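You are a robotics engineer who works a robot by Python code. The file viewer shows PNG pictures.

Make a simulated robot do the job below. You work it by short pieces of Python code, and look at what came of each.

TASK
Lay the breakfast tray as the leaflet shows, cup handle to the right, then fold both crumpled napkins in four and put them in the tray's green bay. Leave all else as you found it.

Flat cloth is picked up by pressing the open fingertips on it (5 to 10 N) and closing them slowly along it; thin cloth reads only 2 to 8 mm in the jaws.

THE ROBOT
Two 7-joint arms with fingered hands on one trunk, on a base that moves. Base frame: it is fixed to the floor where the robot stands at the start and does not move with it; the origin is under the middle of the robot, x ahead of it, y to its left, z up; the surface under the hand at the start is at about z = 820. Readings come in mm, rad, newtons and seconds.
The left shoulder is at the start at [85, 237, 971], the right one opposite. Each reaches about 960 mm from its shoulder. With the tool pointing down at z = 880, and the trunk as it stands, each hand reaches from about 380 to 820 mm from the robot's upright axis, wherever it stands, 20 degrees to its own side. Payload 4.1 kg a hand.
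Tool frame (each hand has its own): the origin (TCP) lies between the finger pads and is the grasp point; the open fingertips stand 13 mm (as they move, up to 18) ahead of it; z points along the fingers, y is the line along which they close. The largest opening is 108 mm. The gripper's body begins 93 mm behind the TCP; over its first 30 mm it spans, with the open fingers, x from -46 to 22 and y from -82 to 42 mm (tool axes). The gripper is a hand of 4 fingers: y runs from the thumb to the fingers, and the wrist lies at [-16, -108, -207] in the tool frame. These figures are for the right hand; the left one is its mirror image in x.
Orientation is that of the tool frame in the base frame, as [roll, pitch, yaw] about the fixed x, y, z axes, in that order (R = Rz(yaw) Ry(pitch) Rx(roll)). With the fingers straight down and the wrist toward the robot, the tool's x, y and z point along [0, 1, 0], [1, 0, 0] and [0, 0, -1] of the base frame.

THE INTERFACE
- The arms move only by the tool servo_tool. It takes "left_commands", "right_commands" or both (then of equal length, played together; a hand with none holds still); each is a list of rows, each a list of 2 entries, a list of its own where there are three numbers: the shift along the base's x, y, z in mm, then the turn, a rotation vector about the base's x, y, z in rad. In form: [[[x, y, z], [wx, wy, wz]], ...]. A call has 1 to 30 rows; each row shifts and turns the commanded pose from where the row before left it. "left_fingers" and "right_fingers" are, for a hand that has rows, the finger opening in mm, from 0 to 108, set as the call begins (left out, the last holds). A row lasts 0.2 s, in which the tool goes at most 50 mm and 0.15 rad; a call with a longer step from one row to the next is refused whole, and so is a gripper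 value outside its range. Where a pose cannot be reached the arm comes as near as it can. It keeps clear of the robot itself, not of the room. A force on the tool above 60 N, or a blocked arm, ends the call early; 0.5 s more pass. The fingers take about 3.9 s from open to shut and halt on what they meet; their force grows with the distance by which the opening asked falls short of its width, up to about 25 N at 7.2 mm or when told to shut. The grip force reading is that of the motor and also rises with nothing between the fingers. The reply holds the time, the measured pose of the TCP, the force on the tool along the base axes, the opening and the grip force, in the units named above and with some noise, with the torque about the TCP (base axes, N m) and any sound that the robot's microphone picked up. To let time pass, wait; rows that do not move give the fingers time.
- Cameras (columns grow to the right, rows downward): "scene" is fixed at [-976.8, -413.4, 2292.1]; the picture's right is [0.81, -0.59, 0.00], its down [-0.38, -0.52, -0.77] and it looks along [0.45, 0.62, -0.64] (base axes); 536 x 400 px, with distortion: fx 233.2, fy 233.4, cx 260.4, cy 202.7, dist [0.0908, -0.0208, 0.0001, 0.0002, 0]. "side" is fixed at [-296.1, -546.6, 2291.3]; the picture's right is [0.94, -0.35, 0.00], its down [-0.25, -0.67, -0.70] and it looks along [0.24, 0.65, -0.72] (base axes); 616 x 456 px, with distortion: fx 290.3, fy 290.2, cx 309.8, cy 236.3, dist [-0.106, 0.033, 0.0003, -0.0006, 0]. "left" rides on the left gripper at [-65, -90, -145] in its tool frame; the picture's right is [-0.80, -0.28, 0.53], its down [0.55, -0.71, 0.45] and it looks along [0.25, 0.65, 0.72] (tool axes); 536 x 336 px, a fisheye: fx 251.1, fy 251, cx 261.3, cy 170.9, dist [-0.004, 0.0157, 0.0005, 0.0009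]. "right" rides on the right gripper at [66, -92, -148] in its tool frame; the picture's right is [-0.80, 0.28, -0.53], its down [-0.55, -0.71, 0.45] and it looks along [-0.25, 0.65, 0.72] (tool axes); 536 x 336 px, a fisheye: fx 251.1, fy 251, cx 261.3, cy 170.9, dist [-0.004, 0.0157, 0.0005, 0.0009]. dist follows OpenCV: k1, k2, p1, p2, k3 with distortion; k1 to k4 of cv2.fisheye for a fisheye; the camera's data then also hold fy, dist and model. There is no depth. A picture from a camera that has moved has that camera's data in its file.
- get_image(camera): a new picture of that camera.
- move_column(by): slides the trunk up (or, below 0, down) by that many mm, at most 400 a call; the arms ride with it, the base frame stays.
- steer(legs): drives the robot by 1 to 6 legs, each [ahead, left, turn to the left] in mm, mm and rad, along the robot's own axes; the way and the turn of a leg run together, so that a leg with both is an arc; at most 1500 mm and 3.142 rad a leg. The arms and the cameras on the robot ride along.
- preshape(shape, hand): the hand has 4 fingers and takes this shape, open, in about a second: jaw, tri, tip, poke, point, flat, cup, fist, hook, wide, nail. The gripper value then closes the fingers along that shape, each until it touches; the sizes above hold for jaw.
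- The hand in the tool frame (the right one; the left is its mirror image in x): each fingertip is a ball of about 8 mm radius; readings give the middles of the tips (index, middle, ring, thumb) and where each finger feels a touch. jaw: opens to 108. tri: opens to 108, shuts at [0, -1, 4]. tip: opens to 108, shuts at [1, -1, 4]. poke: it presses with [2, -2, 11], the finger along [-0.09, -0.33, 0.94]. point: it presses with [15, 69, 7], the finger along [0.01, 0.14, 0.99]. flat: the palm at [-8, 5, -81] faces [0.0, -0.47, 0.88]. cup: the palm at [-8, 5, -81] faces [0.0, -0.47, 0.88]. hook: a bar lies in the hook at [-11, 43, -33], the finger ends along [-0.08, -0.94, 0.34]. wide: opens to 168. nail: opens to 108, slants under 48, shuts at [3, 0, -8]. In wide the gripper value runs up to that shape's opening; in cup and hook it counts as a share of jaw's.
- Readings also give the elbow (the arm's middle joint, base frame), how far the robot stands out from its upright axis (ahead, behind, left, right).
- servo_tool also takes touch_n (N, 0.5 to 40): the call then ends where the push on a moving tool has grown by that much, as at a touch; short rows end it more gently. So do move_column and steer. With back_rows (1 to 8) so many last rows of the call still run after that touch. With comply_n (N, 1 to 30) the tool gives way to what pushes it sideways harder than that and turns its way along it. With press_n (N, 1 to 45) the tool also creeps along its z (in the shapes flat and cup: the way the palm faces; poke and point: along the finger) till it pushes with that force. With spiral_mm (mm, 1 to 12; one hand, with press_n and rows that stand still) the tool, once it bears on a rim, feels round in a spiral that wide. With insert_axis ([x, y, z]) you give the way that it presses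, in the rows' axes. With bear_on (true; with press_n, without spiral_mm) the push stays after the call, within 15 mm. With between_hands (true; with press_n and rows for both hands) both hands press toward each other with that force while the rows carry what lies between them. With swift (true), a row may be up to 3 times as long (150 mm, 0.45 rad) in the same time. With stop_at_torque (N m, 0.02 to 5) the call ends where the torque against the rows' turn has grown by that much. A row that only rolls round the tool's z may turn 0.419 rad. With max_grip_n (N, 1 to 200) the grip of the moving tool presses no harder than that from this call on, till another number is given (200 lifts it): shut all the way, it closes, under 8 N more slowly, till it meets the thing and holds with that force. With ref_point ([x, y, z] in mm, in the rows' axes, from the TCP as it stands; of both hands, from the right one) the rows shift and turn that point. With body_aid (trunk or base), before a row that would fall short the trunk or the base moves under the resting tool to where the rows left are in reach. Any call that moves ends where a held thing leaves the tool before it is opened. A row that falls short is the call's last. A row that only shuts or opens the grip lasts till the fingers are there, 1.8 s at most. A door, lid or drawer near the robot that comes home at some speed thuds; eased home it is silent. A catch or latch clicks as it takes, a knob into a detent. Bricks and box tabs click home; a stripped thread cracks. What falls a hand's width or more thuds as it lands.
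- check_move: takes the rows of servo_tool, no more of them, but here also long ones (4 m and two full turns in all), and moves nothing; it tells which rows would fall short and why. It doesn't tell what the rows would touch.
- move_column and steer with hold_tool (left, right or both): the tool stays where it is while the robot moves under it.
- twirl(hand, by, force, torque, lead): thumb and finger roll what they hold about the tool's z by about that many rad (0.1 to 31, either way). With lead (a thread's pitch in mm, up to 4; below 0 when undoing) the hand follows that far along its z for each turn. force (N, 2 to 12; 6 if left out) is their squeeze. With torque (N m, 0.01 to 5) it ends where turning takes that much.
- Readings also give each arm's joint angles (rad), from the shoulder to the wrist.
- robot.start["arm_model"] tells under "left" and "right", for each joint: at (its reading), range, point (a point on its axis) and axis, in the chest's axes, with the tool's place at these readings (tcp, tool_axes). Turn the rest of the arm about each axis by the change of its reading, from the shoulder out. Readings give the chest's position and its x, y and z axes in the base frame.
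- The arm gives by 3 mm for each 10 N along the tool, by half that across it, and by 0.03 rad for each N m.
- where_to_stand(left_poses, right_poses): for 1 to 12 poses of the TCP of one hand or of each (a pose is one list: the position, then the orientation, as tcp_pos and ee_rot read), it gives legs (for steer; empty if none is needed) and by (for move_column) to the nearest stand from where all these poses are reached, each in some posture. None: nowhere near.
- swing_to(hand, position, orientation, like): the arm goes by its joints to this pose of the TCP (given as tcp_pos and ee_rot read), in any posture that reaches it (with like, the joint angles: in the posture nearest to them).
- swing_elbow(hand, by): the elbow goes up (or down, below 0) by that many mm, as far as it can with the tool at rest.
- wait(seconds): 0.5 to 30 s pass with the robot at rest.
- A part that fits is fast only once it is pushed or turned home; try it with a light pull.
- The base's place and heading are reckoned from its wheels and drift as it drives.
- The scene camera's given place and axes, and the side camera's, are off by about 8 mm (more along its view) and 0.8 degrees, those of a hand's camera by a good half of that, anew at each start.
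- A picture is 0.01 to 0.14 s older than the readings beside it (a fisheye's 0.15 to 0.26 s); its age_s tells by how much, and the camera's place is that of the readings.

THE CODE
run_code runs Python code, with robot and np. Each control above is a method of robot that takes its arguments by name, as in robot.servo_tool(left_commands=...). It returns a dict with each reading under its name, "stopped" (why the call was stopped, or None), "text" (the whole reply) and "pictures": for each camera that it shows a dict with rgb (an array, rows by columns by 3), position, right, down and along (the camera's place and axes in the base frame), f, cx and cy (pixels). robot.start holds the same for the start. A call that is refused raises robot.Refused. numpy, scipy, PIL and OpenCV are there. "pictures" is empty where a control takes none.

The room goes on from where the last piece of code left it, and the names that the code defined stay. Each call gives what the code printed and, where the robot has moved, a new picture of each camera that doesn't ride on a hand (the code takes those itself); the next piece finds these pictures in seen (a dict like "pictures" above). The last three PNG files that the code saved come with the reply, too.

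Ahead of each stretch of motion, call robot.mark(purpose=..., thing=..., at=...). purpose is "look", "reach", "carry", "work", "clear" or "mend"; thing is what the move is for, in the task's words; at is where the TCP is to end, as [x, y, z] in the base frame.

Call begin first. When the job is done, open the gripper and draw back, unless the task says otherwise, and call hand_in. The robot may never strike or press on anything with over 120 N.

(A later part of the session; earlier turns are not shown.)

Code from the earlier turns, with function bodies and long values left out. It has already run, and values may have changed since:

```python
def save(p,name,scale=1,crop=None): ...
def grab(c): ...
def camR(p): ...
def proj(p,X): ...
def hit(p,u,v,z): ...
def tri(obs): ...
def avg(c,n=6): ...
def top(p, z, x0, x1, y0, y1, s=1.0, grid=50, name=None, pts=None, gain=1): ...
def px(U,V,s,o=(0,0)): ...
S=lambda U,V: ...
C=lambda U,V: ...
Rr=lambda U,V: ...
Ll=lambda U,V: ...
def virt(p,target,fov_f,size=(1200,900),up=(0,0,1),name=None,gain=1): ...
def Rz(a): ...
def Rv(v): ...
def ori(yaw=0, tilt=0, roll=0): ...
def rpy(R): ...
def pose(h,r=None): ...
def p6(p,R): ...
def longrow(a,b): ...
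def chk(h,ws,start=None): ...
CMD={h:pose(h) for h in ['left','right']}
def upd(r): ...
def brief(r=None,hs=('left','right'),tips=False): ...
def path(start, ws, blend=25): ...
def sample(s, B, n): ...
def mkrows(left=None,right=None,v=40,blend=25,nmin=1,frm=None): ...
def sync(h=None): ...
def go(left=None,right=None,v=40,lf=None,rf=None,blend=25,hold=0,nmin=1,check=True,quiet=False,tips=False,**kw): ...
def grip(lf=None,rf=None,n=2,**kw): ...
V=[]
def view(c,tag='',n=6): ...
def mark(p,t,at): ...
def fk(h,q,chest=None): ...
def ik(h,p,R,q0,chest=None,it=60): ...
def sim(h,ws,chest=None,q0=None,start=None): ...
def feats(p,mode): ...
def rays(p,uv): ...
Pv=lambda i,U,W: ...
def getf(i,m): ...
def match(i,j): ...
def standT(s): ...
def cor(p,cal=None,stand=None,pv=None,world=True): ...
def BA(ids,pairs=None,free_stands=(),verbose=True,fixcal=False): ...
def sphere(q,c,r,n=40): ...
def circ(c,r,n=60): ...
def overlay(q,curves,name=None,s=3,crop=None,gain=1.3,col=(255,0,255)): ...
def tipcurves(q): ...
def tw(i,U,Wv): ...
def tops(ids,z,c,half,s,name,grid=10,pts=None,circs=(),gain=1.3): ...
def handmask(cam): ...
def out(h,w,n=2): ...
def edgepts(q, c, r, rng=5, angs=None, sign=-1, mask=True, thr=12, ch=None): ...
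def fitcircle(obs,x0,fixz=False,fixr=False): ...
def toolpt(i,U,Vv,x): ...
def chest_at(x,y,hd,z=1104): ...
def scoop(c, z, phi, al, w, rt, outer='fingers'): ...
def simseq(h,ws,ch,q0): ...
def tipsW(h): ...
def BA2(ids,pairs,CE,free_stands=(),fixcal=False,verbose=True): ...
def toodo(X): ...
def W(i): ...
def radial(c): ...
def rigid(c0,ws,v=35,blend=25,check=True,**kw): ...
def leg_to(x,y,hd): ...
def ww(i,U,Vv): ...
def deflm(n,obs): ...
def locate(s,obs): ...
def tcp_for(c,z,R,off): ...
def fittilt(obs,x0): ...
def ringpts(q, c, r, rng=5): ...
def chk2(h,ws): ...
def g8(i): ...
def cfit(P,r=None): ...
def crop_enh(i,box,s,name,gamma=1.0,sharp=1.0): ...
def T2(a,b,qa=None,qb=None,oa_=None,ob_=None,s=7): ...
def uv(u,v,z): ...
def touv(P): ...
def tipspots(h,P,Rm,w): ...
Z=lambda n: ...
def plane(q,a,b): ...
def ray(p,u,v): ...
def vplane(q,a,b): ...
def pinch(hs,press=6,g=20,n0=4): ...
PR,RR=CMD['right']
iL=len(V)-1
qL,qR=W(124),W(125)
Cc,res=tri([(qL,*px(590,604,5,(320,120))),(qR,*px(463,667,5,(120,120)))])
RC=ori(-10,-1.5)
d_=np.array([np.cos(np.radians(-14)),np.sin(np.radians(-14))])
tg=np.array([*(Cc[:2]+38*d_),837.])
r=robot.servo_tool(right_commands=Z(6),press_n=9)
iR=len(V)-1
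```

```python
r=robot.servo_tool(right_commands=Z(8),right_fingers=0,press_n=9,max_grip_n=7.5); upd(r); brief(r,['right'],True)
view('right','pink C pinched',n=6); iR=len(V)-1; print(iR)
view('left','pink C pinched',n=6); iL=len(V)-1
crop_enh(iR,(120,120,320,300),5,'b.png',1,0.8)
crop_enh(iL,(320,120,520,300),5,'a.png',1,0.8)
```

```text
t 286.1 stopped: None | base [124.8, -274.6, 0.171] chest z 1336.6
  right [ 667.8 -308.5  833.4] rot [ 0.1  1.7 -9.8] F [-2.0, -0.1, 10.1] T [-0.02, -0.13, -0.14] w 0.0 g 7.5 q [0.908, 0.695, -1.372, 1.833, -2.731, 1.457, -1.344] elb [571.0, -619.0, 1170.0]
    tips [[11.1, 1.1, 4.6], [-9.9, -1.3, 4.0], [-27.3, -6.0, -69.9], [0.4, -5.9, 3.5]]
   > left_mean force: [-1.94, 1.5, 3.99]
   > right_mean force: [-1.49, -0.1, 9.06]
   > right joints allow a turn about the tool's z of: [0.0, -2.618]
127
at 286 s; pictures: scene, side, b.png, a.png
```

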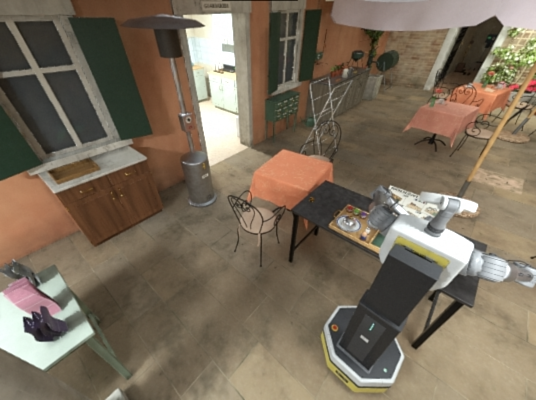

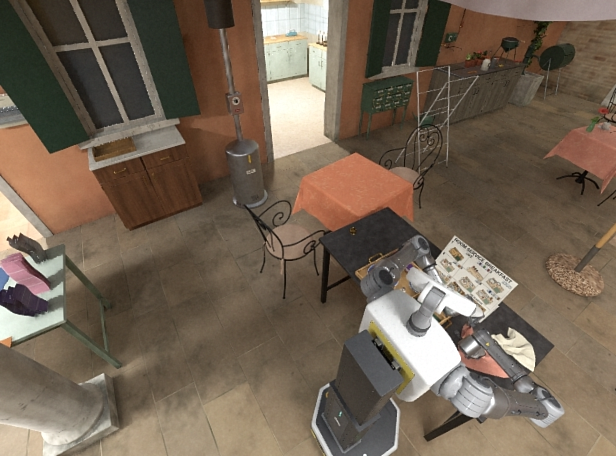

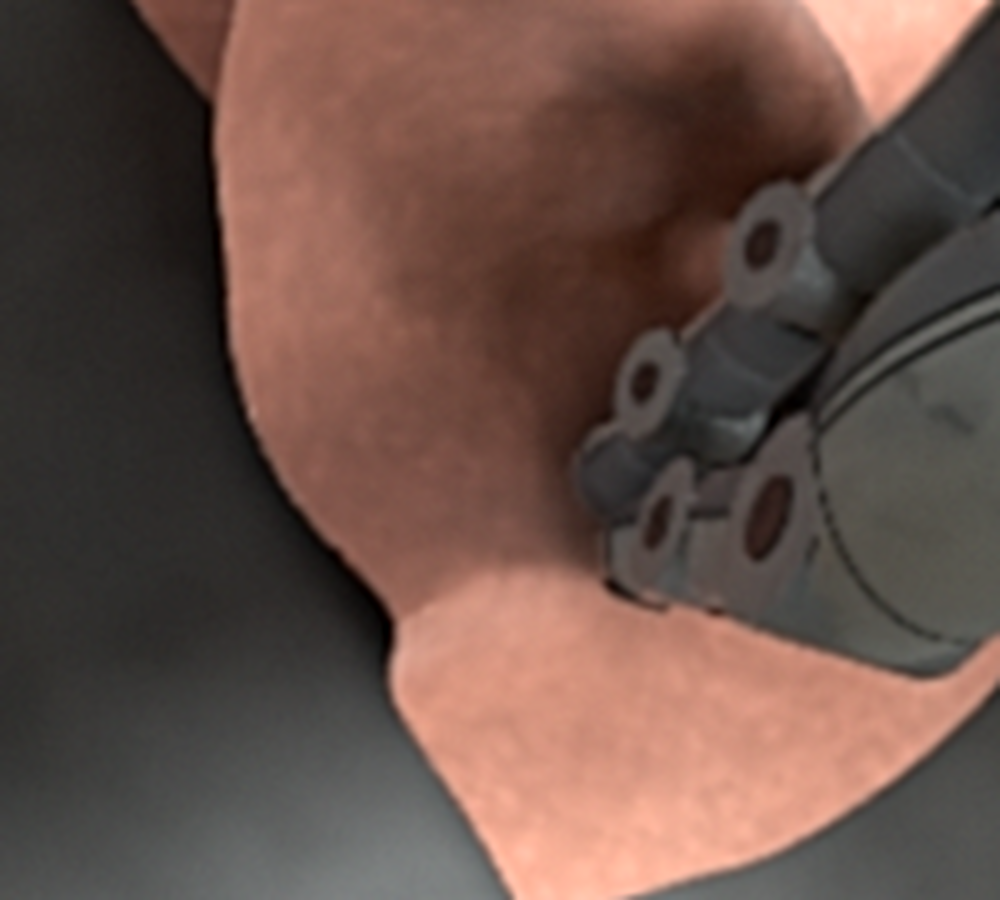

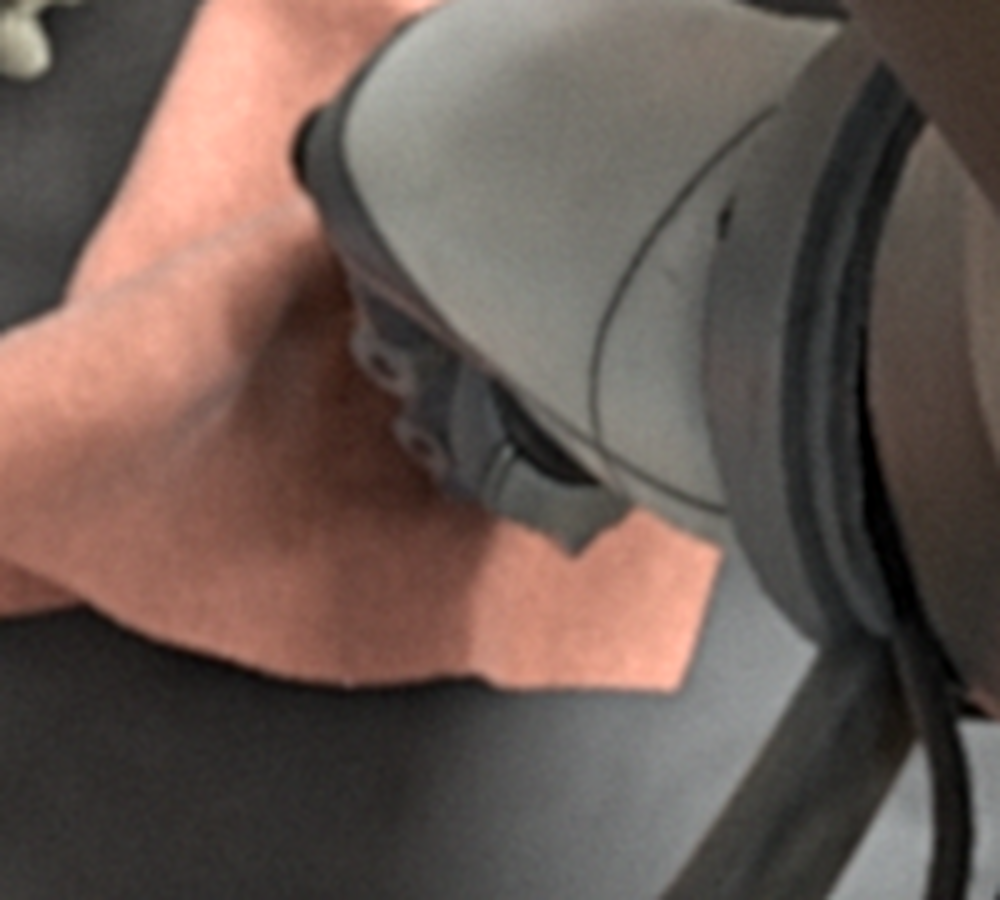

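```python
Cc=hit(W(128),*px(680,692,5,(320,120)),821); print(Cc)
sync('right')
RC=ori(-10,-0.4)
d_=np.array([np.cos(np.radians(-13)),np.sin(np.radians(-13))])
tg=np.array([*(Cc[:2]+40*d_),837.]); print(tg)
mark('mend','pink napkin',list(tg))
P_=CMD['right'][0]
r=go(right=[(P_+[0,0,14],RC),(np.array([tg[0],tg[1],852.]),RC)],v=8,rf=0,blend=8)
r=out('right',44,2)
view('right','pink C',n=6); iR=len(V)-1; print(iR)
view('left','pink C',n=6); iL=len(V)-1
sp=tipspots('right',np.array([*tg[:2],832.]),RC,44)
cs=[circ(np.array([s_[0],s_[1],822]),7,24) for s_ in sp]
overlay(W(iR),cs,name='b.png',s=5,crop=(120,130,320,320),gain=1.1)
overlay(W(iL),cs,name='a.png',s=5,crop=(320,120,520,300),gain=1.1)
```

```text
[ 604.42902278 -302.39576052  821.        ]
[ 643.40382537 -311.3938027   837.        ]
t 288.2 stopped: None | base [124.8, -274.6, 0.171] chest z 1336.5
  right [ 643.6 -311.9  848.9] rot [ -0.2   0.8 -10.2] F [-1.2, -0.5, -1.1] T [0.04, -0.24, 0.06] w 0.0 g 3.2 q [0.911, 0.707, -1.384, 1.937, -2.749, 1.552, -1.293] elb [571.0, -623.0, 1172.0]
   > right joints allow a turn about the tool's z of: [0.0, -2.618]
  err right [ 0.2 -0.5 -3.1] [-0.002  0.007 -0.003]
129
at 290 s; pictures: scene, side, b.png, a.png
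```

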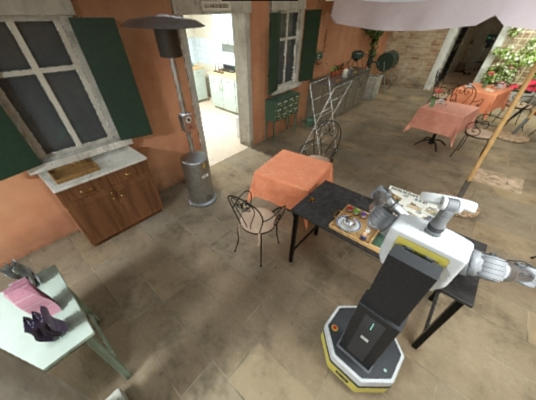

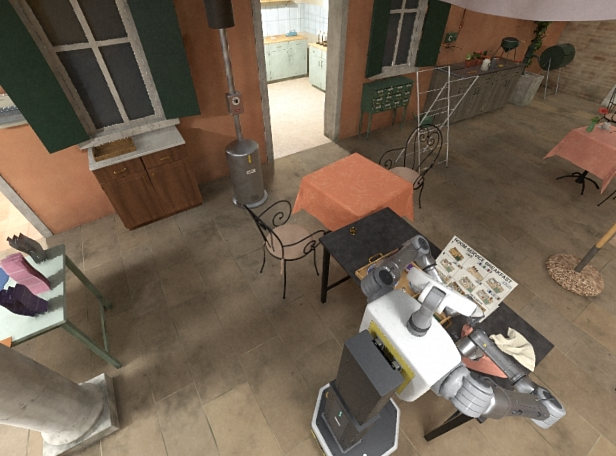

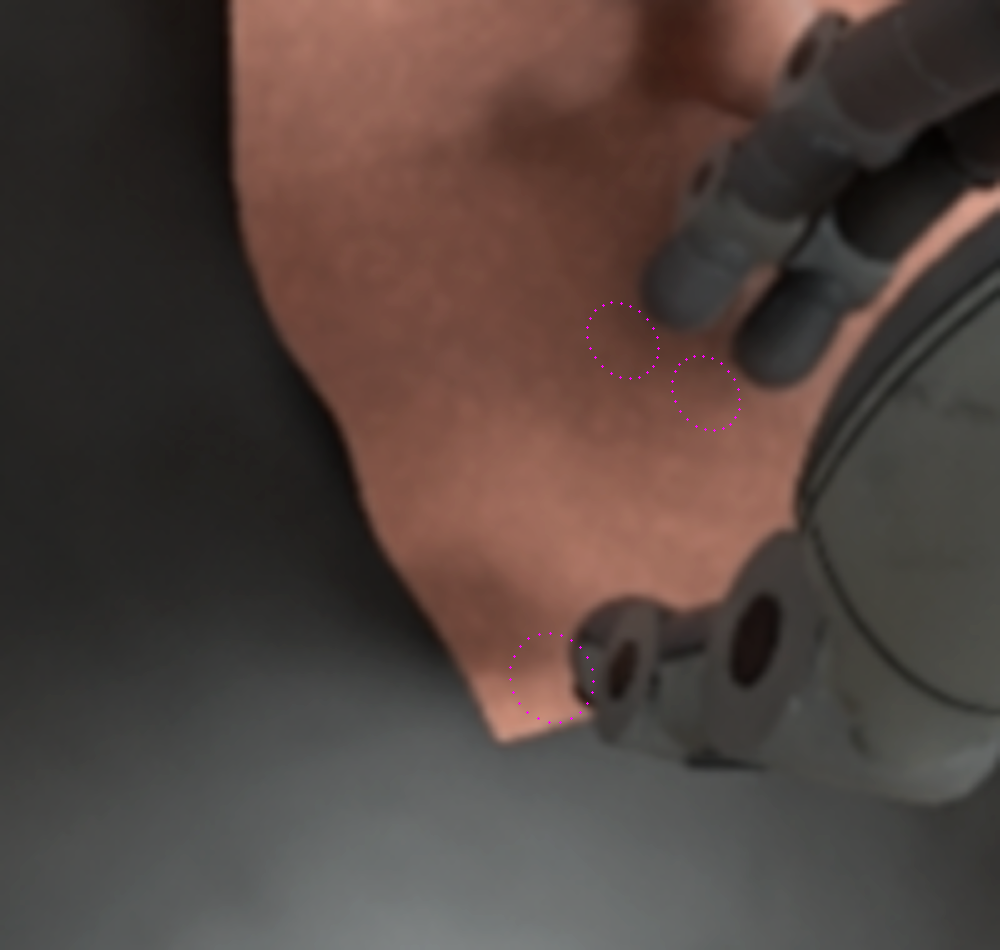

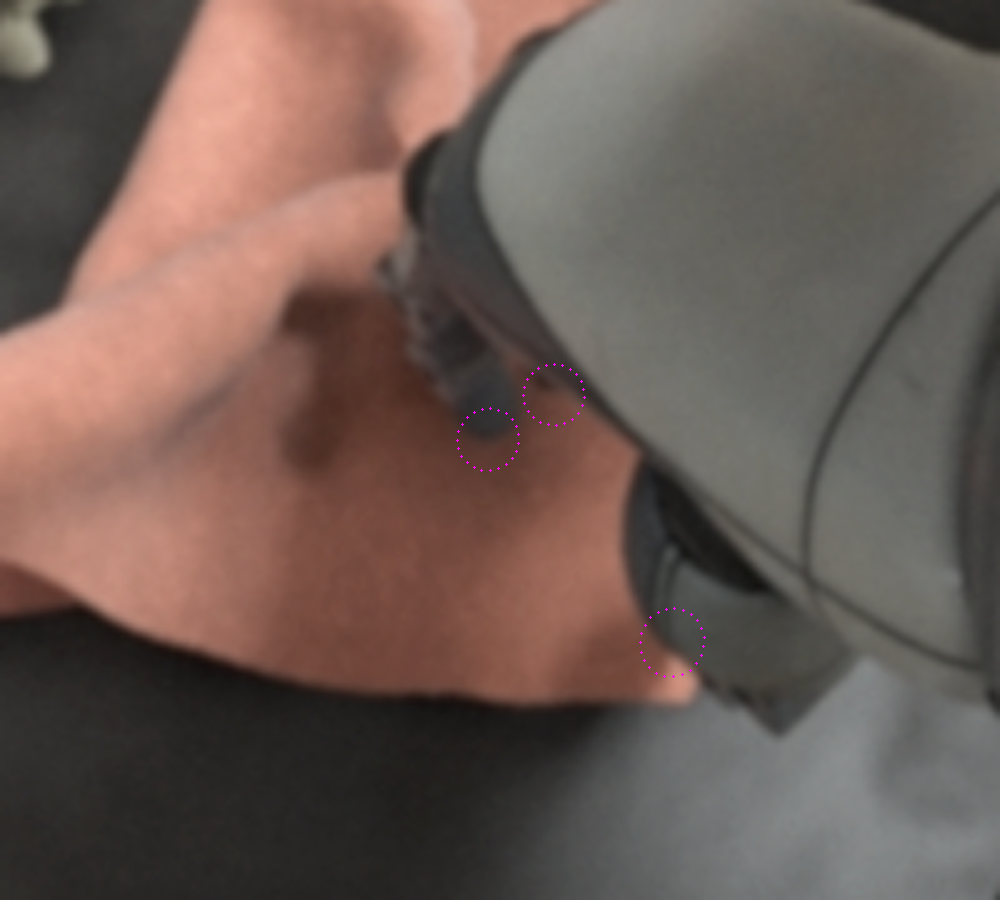

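```python
RC=ori(-10,0.0)
r=go(right=[(tg+[-1,0.5,0],RC)],v=12)
r=robot.servo_tool(right_commands=Z(7),press_n=12); upd(r); brief(r,['right'],True)
r=robot.servo_tool(right_commands=Z(3),right_fingers=26,press_n=12,max_grip_n=20); upd(r); brief(r,['right'],True)
view('right','pink C half',n=6); iR=len(V)-1; print(iR)
crop_enh(iR,(120,130,320,320),5,'b.png',1,0.8)
```

```text
t 292.0 stopped: None | base [124.8, -274.6, 0.171] chest z 1336.6
  right [ 642.5 -311.4  834.4] rot [  0.    0.1 -10.2] F [-1.4, 2.0, 2.8] T [-0.21, -0.28, -0.2] w 45.4 g 0.0 q [0.894, 0.691, -1.403, 1.915, -2.786, 1.536, -1.279] elb [567.0, -620.0, 1164.0]
   > right joints allow a turn about the tool's z of: [0.175, -2.618]
  err right [ 0.1 -0.5 -2.6] [ 0.     0.002 -0.003]
t 293.9 stopped: None | base [124.8, -274.6, 0.171] chest z 1336.6
  right [ 643.1 -311.3  833.6] rot [  0.1  -0.2 -10.2] F [-2.5, 1.6, 13.0] T [-0.37, -0.31, -0.14] w 43.4 g 0.0 q [0.892, 0.689, -1.405, 1.909, -2.793, 1.534, -1.278] elb [567.0, -619.0, 1163.0]
    tips [[9.4, 30.0, 4.8], [-9.1, 28.9, 4.2], [-26.5, -7.2, -59.7], [-1.8, -30.4, 3.7]]
   > left_mean force: [-1.14, 1.36, 3.81]
   > right_mean force: [-2.53, 1.59, 10.57]
   > right joints allow a turn about the tool's z of: [0.175, -2.618]
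t 295.6 stopped: None | base [124.8, -274.6, 0.171] chest z 1336.7
  right [ 643.6 -311.8  832.2] rot [  0.2  -0.2 -10.3] F [-1.6, 0.4, 13.8] T [-0.26, -0.24, -0.24] w 17.2 g 1.5 q [0.89, 0.689, -1.405, 1.906, -2.794, 1.529, -1.276] elb [566.0, -620.0, 1163.0]
    tips [[9.5, 12.9, 2.7], [-10.0, 13.0, 1.6], [-27.5, -5.7, -68.4], [0.6, -9.6, 1.4]]
   > left_mean force: [-0.77, 1.12, 4.18]
   > right_mean force: [-0.63, 1.28, 9.25]
   > right joints allow a turn about the tool's z of: [0.175, -2.618]
131
at 296 s; pictures: scene, side, b.png
```

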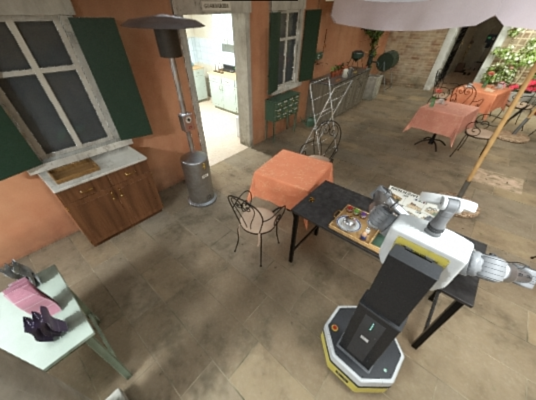

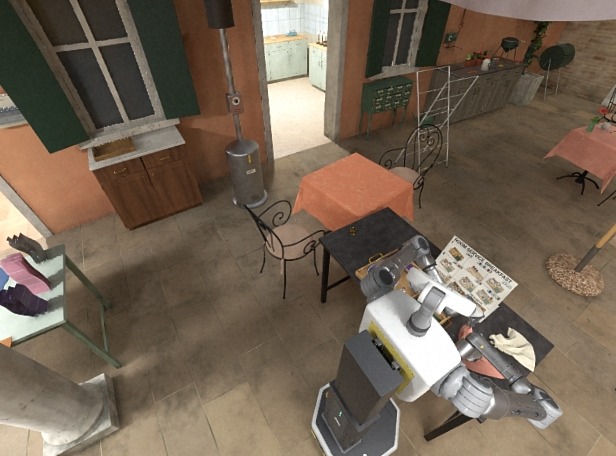

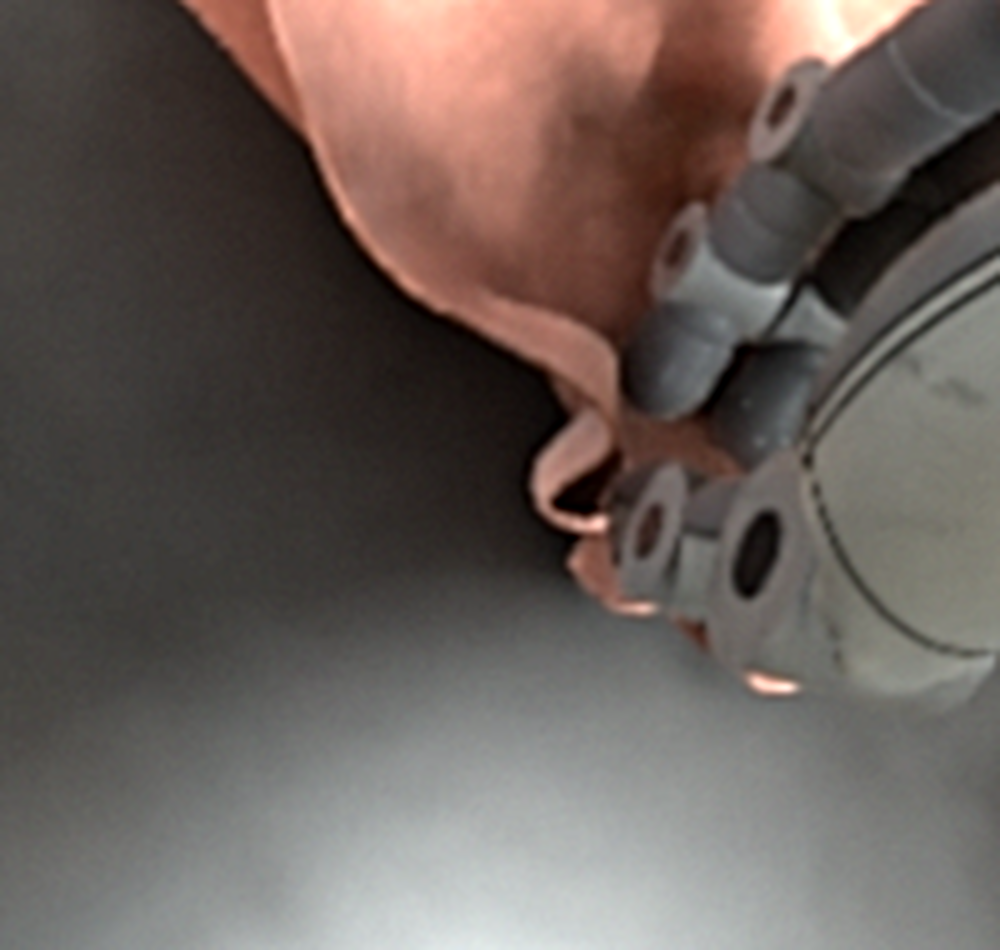

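```python
r=robot.servo_tool(right_commands=Z(4),right_fingers=0,press_n=9,max_grip_n=20); upd(r); brief(r,['right'],True)
sync('right')
mark('work','pink napkin',list(uv(270,85,1150)))
PR,RR=CMD['right']
r=go(right=[(PR+[0,0,45],RR)],v=15,tips=True)
view('right','pink C lift',n=6); iR=len(V)-1; print(iR)
crop_enh(iR,(60,60,320,320),4,'b.png',1,0.8)
```

```text
t 297.2 stopped: None | base [124.8, -274.6, 0.171] chest z 1336.6
  right [ 643.4 -311.7  832.3] rot [  0.2  -0.1 -10.2] F [-2.2, 0.6, 11.2] T [-0.26, -0.28, -0.35] w 6.0 g 20.2 q [0.89, 0.689, -1.405, 1.908, -2.793, 1.529, -1.276] elb [566.0, -620.0, 1163.0]
    tips [[8.8, 9.4, 3.9], [-9.7, 2.3, -1.1], [-26.5, -5.2, -71.2], [3.7, 1.0, -1.4]]
   > left_mean force: [-0.67, 2.48, 2.48]
   > right_mean force: [-1.56, 1.48, 8.99]
   > right joints allow a turn about the tool's z of: [0.175, -2.618]
t 298.5 stopped: stopped in row 4 (right hand): the held thing left the tool; the commanded pose is now the measured one | base [124.8, -274.6, 0.171] chest z 1336.5
  right [ 643.  -312.   864.4] rot [ -0.2   0.1 -10.2] F [-1.8, -0.2, -1.9] T [-0.04, -0.51, -0.15] w 0.0 g 5.0 q [0.934, 0.716, -1.382, 1.974, -2.735, 1.585, -1.281] elb [575.0, -623.0, 1181.0]
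    tips [[10.1, 9.3, 4.7], [-10.3, 1.7, 2.3], [-26.5, -7.2, -60.5], [1.9, -1.5, 2.3]]
   > right joints allow a turn about the tool's z of: [0.0, -2.618]
   > stopped in row 4 (right hand): the held thing left the tool; the commanded pose is now the measured one
  err right [ -0.4  -0.3 -12.9] [-0.006  0.004 -0.   ]
132
at 299 s; pictures: scene, side, b.png
```

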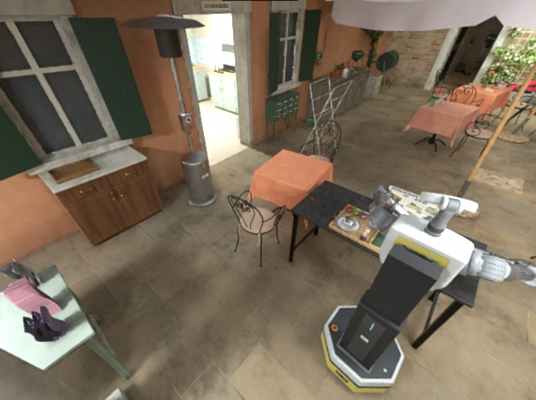

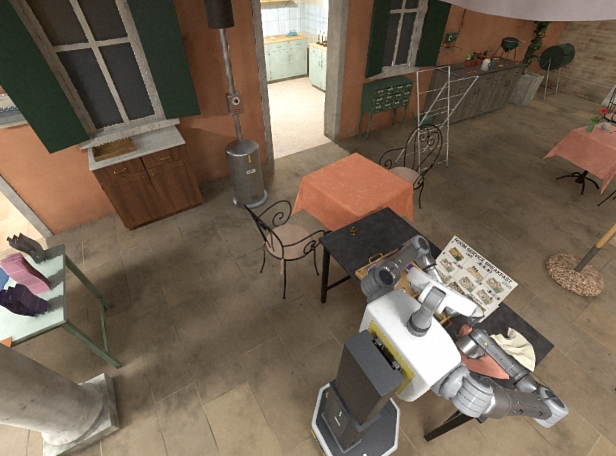

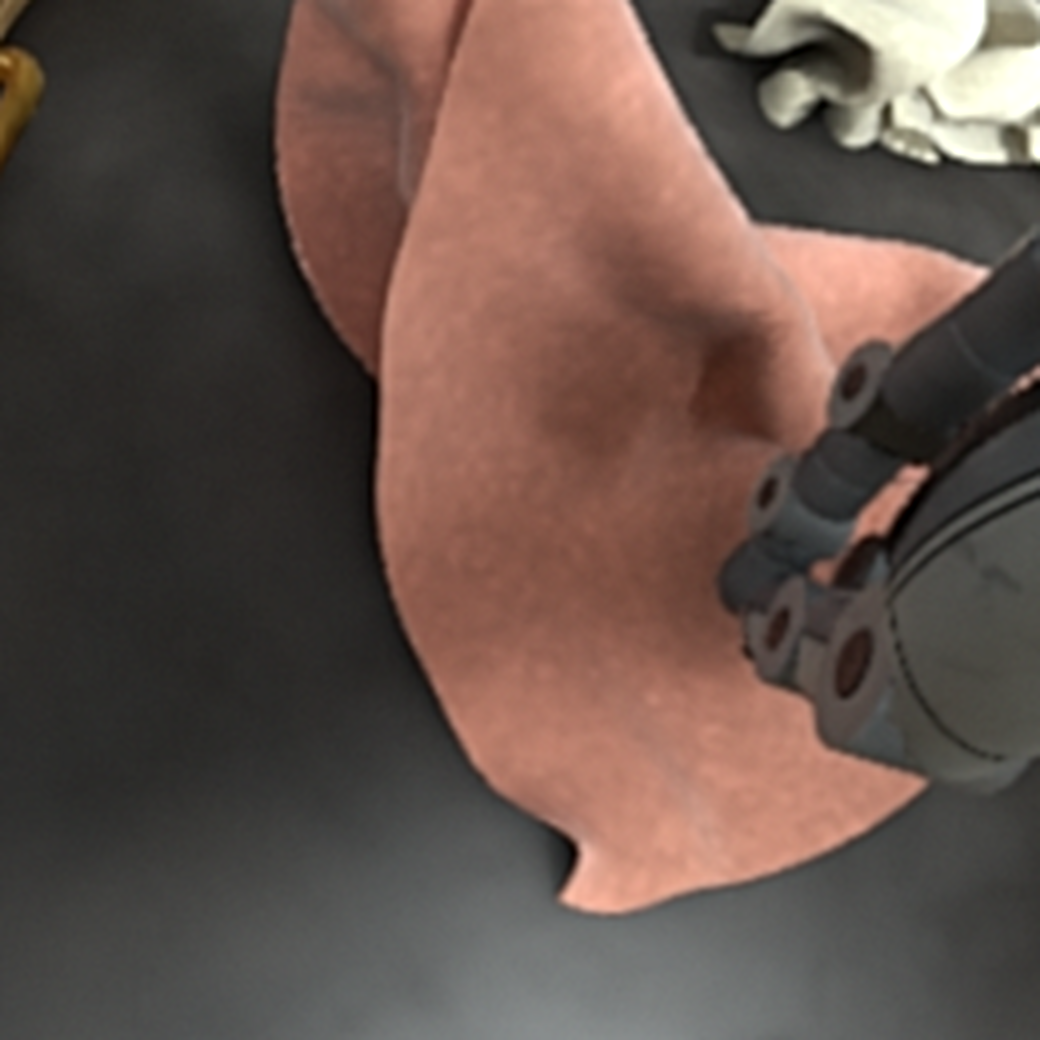

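```python
view('left','pink C kink',n=12); iL=len(V)-1
view('right','pink C kink',n=12); iR=len(V)-1; print(iL,iR)
crop_enh(iL,(320,130,520,310),5,'a.png',1,0.8)
crop_enh(iR,(140,200,300,320),7,'b.png',1,0.8)
```

```text
133 134
at 299 s; pictures: a.png, b.png
```

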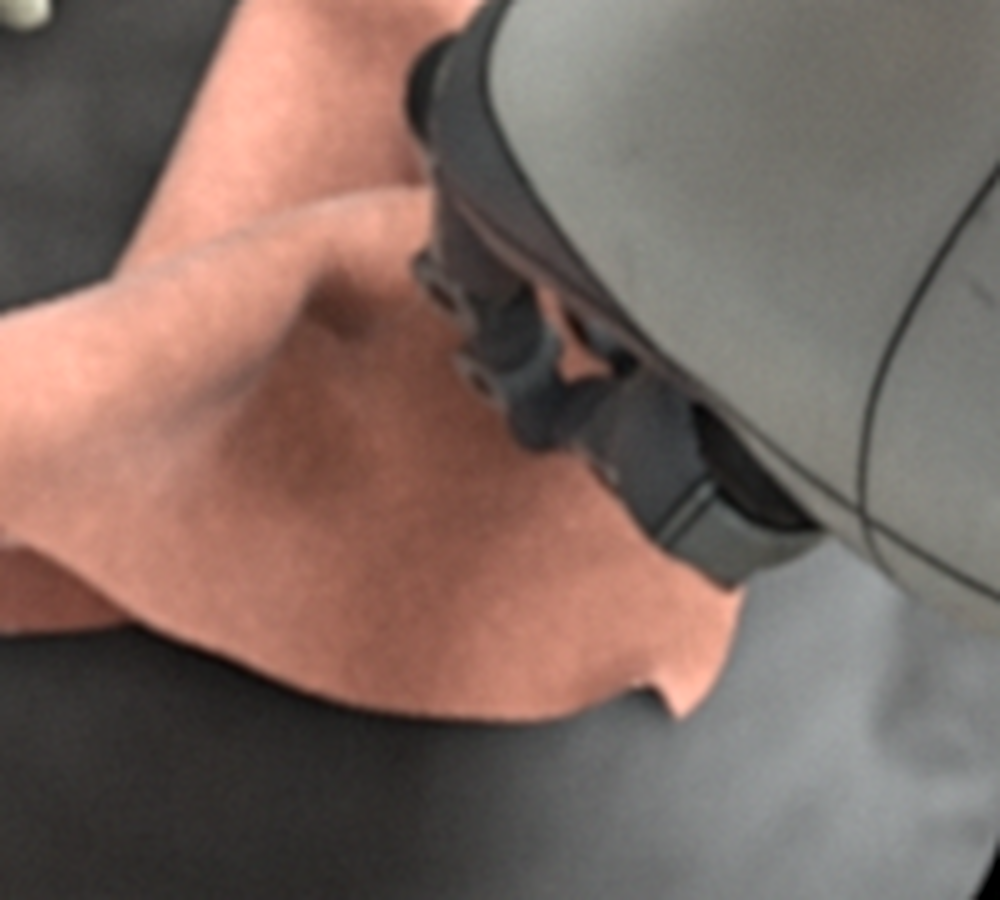

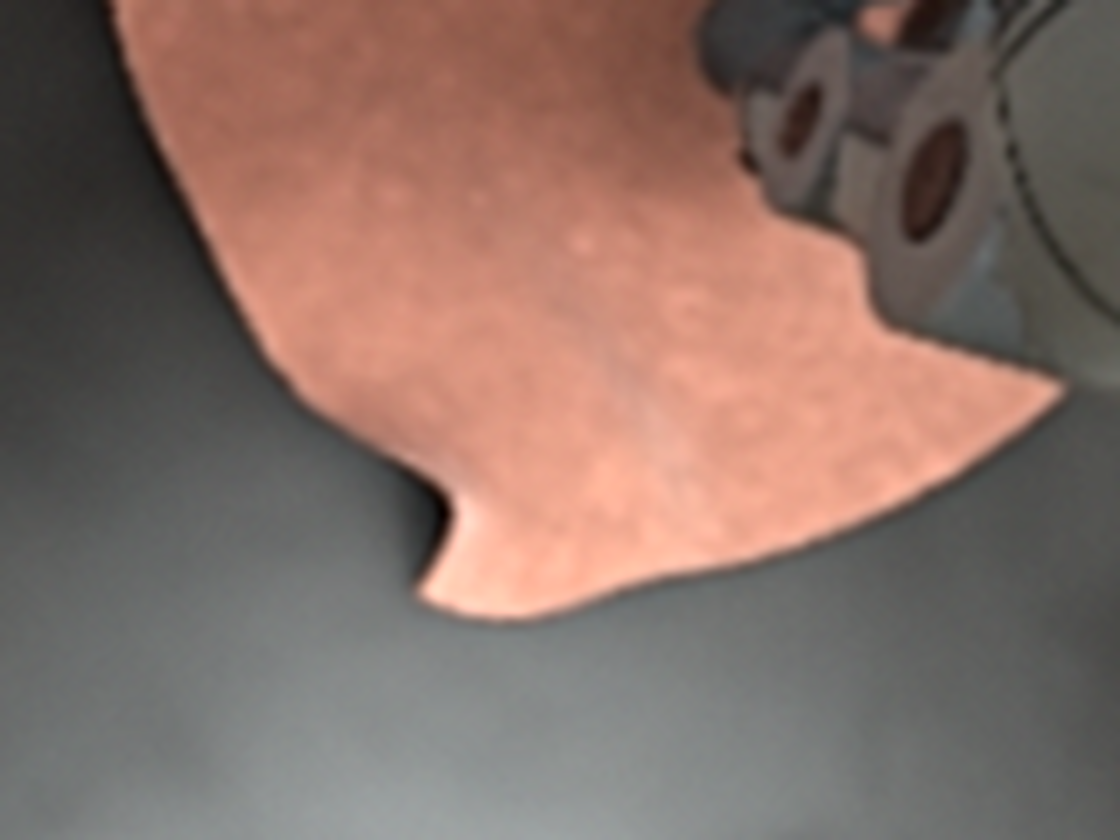

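```python
qL,qR=W(133),W(134)
oa=(320,130); ob=(140,200)
for nm,a_,b_ in [('tip',(680,720),(416,596)),('arch',(648,682),(452,505)),('foot',(545,721),(300,400))]:
    X,res=tri([(qL,*px(*a_,5,oa)),(qR,*px(*b_,7,ob))]); print(nm,np.round(X,1),res)
top(qR,823,580,700,-380,-250,s=6,grid=10,name='b.png',gain=1.2)
top(qL,823,580,700,-380,-250,s=6,grid=10,name='a.png',gain=1.2)
```

```text
tip [ 593.2 -291.2  825.8] [array([-0.3,  0. ]), array([0.3, 0.3])]
arch [ 603.4 -290.5  831.7] [array([ 0.2, -0. ]), array([-0.2, -0.2])]
foot [ 611.2 -271.9  825.2] [array([ 1.4, -0.3]), array([-1.4, -1.4])]
at 299 s; pictures: b.png, a.png
```

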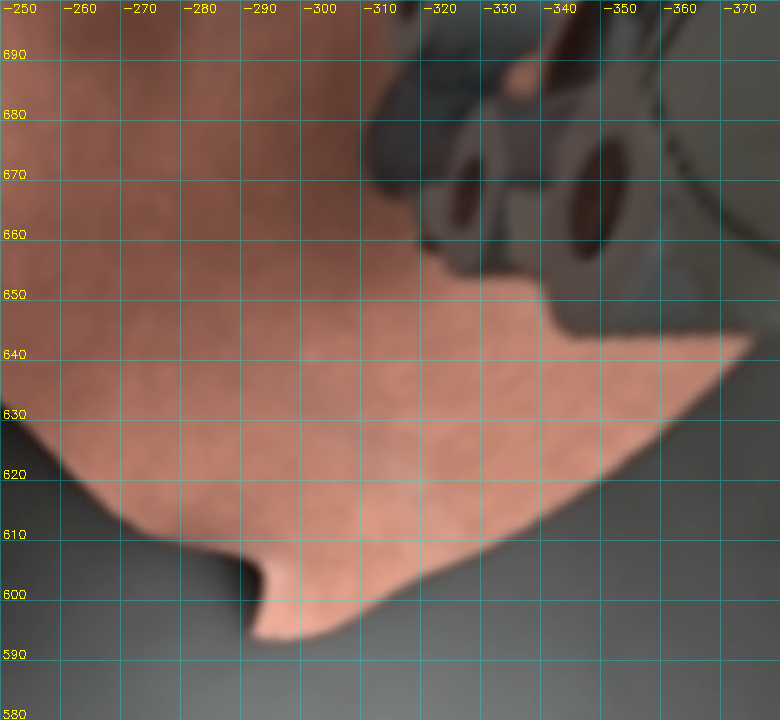

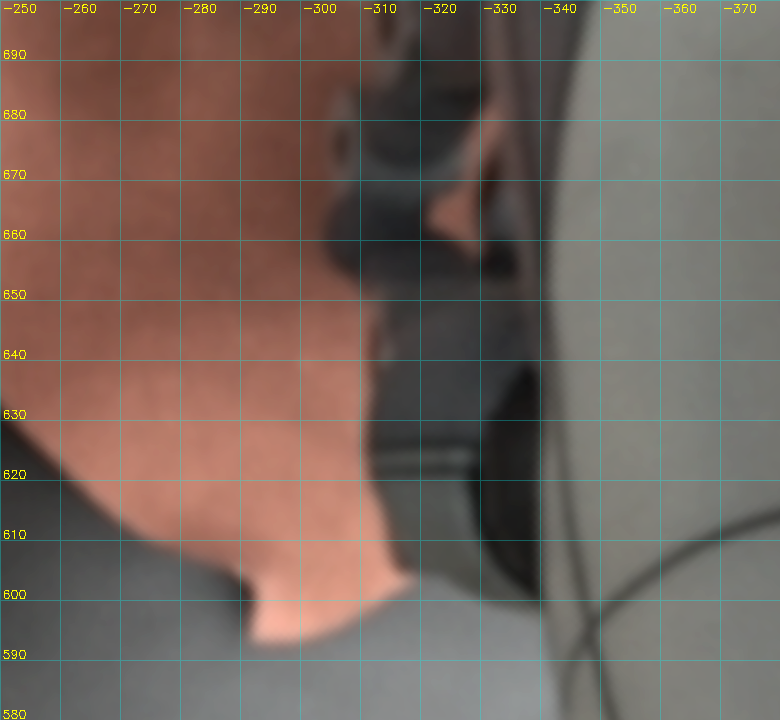

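```python
sync('right')
RC=ori(8,0.1)
tg=np.array([617.,-295.,837.])
mark('mend','pink napkin',list(tg))
r=go(right=[(np.array([619,-296,858.]),RC)],v=6,rf=32,nmin=7)
r=go(right=[(tg,RC)],v=12)
r=robot.servo_tool(right_commands=Z(6),press_n=8); upd(r); brief(r,['right'],True)
view('right','pink C press',n=6); iR=len(V)-1; print(iR)
crop_enh(iR,(150,150,310,300),6,'a.png',1,0.8)
r=robot.servo_tool(right_commands=Z(6),right_fingers=0,press_n=8,max_grip_n=7.5); upd(r); brief(r,['right'],True)
view('right','pink C pinched',n=6); iR=len(V)-1; print(iR)
crop_enh(iR,(150,150,310,300),6,'b.png',1,0.8)
view('left','pink C pinched',n=6); iL=len(V)-1
crop_enh(iL,(380,170,520,310),6,'c.png',1,0.8)
```

```text
t 302.8 stopped: None | base [124.8, -274.6, 0.171] chest z 1336.5
  right [ 619.1 -296.2  857.8] rot [ 0.  -0.1  8. ] F [-0.7, -0.3, -0.4] T [0.2, -0.23, 0.1] w 32.5 g 0.0 q [0.963, 0.749, -1.477, 2.042, -2.791, 1.4, -1.435] elb [578.0, -631.0, 1193.0]
   > right joints allow a turn about the tool's z of: [0.349, -2.443]
  err right [ 0.1 -0.2 -0.2] [-0.     0.     0.001]
t 304.1 stopped: None | base [124.8, -274.6, 0.171] chest z 1336.5
  right [ 616.3 -295.4  836.8] rot [ 0.  -0.1  8. ] F [-1.8, 2.2, -0.9] T [-0.26, -0.32, 0.02] w 32.5 g 0.1 q [0.935, 0.728, -1.496, 2.004, -2.831, 1.377, -1.426] elb [573.0, -627.0, 1181.0]
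   > right joints allow a turn about the tool's z of: [0.524, -2.443]
  err right [-0.7 -0.4 -0.2] [-0.     0.     0.001]
t 305.8 stopped: None | base [124.8, -274.6, 0.171] chest z 1336.5
  right [ 617.1 -294.9  832.4] rot [ 0.1 -0.3  7.9] F [-1.4, 1.0, 7.1] T [-0.17, -0.36, -0.07] w 28.6 g 1.9 q [0.93, 0.723, -1.499, 1.991, -2.841, 1.368, -1.422] elb [572.0, -627.0, 1178.0]
    tips [[8.9, 20.5, 3.4], [-10.0, 19.3, 2.6], [-26.8, -7.8, -64.0], [-0.6, -19.2, 1.9]]
   > left_mean force: [-0.22, 1.95, 3.36]
   > right_mean force: [-1.82, 1.78, 6.06]
   > right_touch: [-, -, -, [3.1, -20.8, 11.8]]
   > right joints allow a turn about the tool's z of: [0.524, -2.443]
135
t 307.6 stopped: None | base [124.8, -274.6, 0.171] chest z 1336.6
  right [ 617.5 -294.3  831.5] rot [ 0.2 -0.4  7.9] F [-0.3, -0.1, 8.5] T [0.12, -0.44, 0.02] w 12.4 g 7.7 q [0.929, 0.721, -1.499, 1.99, -2.847, 1.368, -1.419] elb [572.0, -626.0, 1177.0]
    tips [[8.3, 9.7, 1.2], [-10.2, 10.2, 2.2], [-26.7, -4.8, -70.2], [1.7, -6.2, 0.8]]
   > left_mean force: [-0.34, 1.77, 2.71]
   > right_mean force: [-0.66, 0.67, 6.79]
   > right joints allow a turn about the tool's z of: [0.524, -2.443]
136
at 308 s; pictures: scene, side, a.png, b.png, c.png
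```

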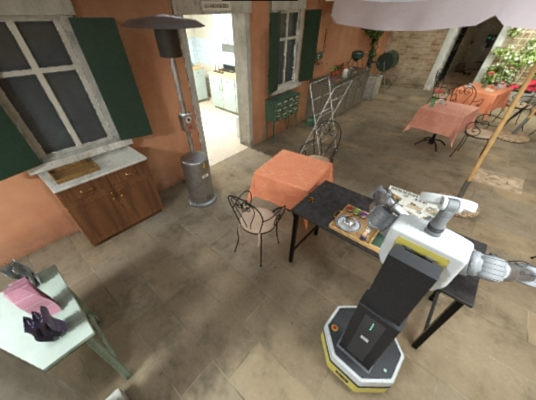

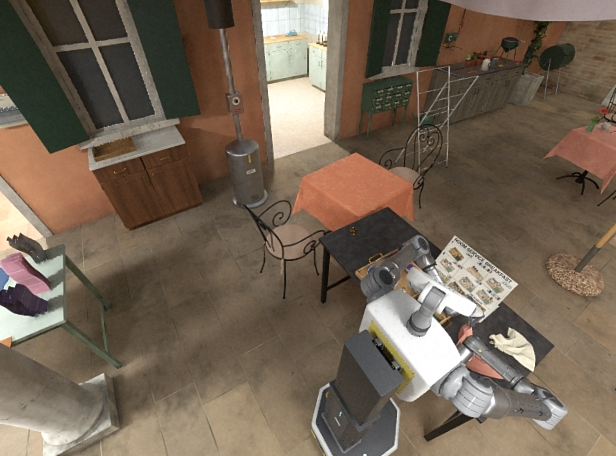

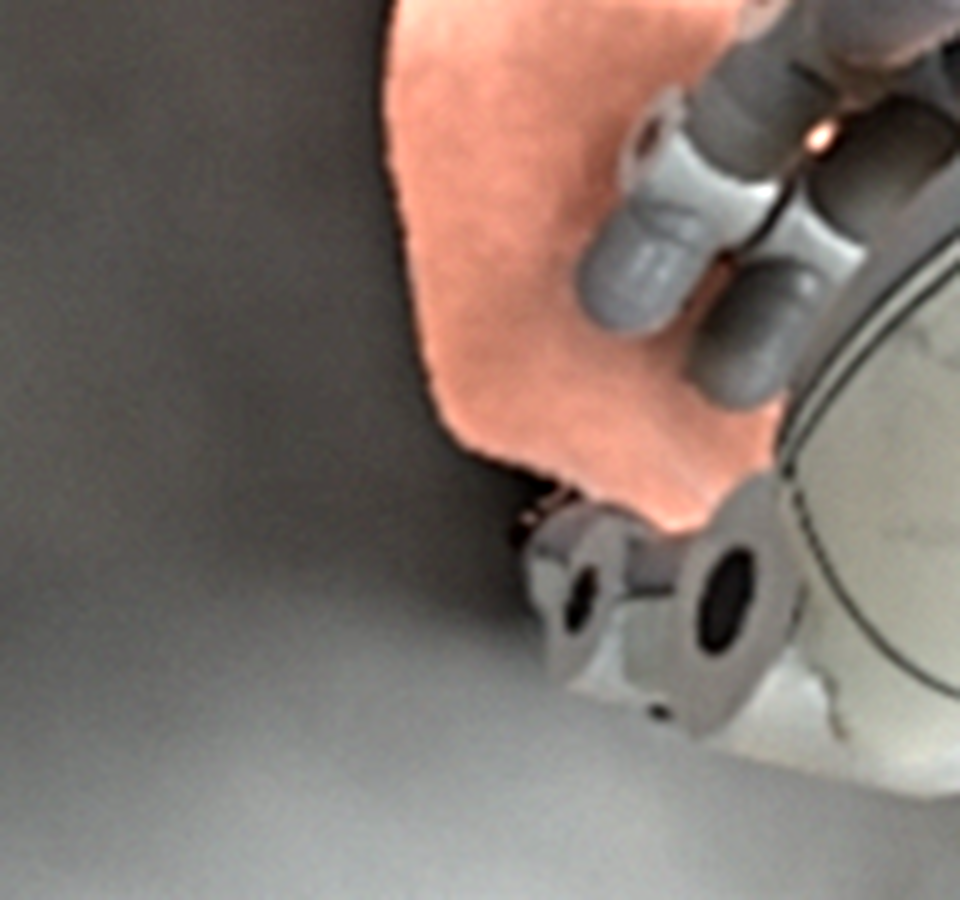

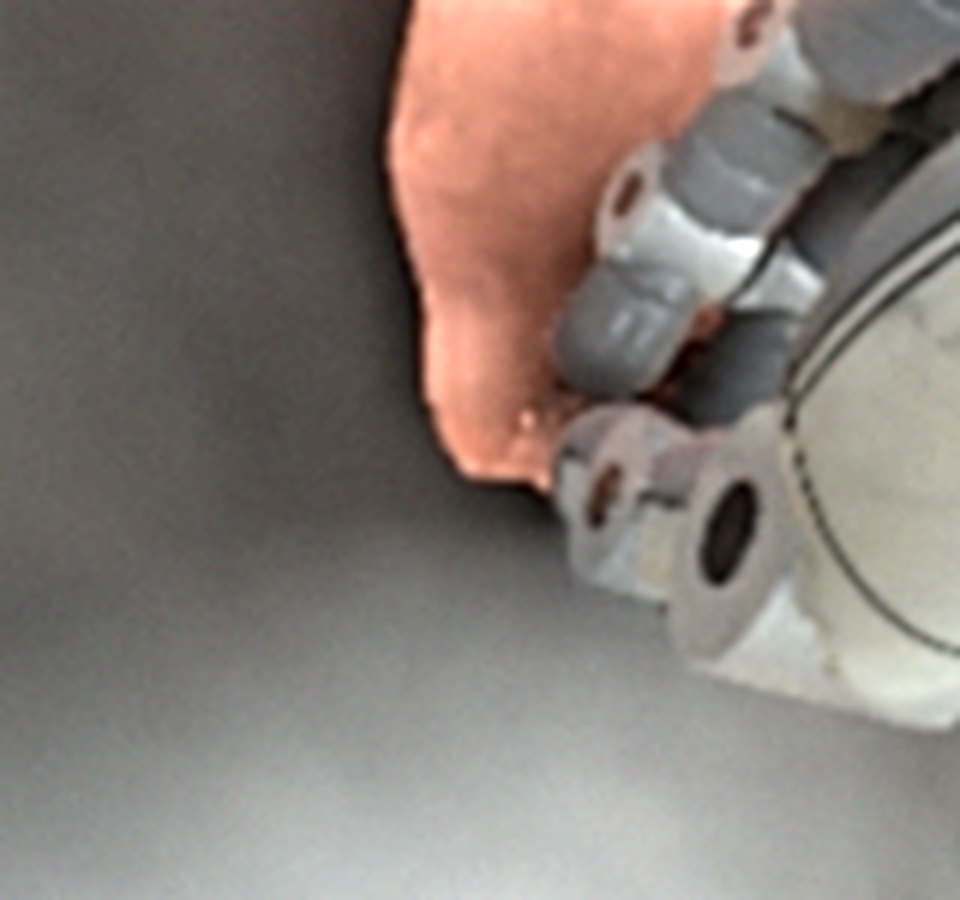

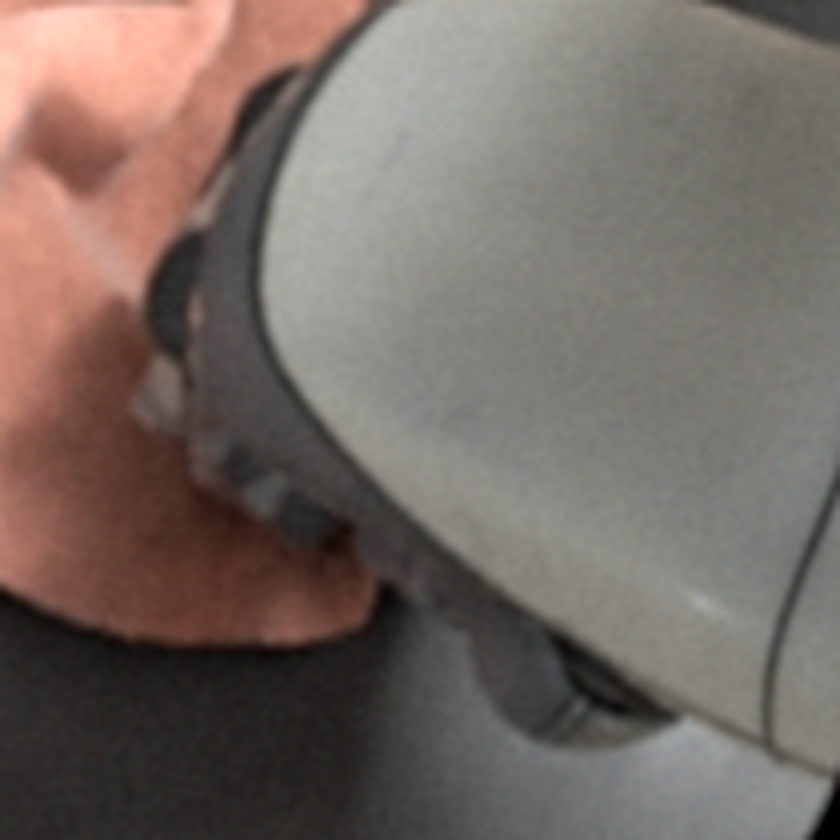

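```python
r=robot.servo_tool(right_commands=Z(4),right_fingers=0,press_n=6,max_grip_n=25); upd(r); brief(r,['right'],True)
view('right','pink C pinched',n=6); iR=len(V)-1; print(iR)
crop_enh(iR,(150,150,310,300),6,'a.png',1,0.8)
sync('right')
PR,RR=CMD['right']
try:
    r=go(right=[(PR+[0,0,30],RR)],v=10,tips=True)
except Exception as e: print(e)
view('right','pink C lift',n=6); iR=len(V)-1; print(iR)
crop_enh(iR,(150,150,310,320),6,'b.png',1,0.8)
```

```text
t 308.9 stopped: None | base [124.8, -274.6, 0.171] chest z 1336.6
  right [ 616.8 -295.3  832.4] rot [ 0.1 -0.3  7.9] F [-1.0, -2.2, 7.3] T [0.2, -0.3, 0.0] w 1.8 g 25.3 q [0.93, 0.723, -1.499, 1.993, -2.843, 1.368, -1.421] elb [572.0, -627.0, 1178.0]
    tips [[8.7, 7.7, 3.0], [-9.5, -1.9, -1.3], [-26.6, -5.3, -71.1], [3.1, 0.7, -1.2]]
   > left_mean force: [-0.34, 1.77, 2.71]
   > right_mean force: [-1.42, -0.04, 7.28]
   > right joints allow a turn about the tool's z of: [0.524, -2.443]
138
t 310.5 stopped: stopped in row 1 (right hand): the held thing left the tool; the commanded pose is now the measured one | base [124.8, -274.6, 0.171] chest z 1336.3
  right [ 616.3 -294.7  834. ] rot [ 0.5 -0.3  8. ] F [-1.6, -0.8, 2.2] T [0.14, -0.21, 0.09] w 0.0 g 25.1 q [0.93, 0.728, -1.497, 2.0, -2.841, 1.368, -1.419] elb [572.0, -628.0, 1179.0]
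    tips [[9.6, 9.8, 5.4], [-10.8, -7.9, -2.2], [-26.6, -3.4, -71.0], [2.6, 3.8, -0.3]]
   > right joints allow a turn about the tool's z of: [0.524, -2.443]
   > stopped in row 1 (right hand): the held thing left the tool; the commanded pose is now the measured one
  err right [ -0.5   0.6 -28.4] [0.007 0.001 0.001]
139
at 310 s; pictures: scene, side, a.png, b.png
```

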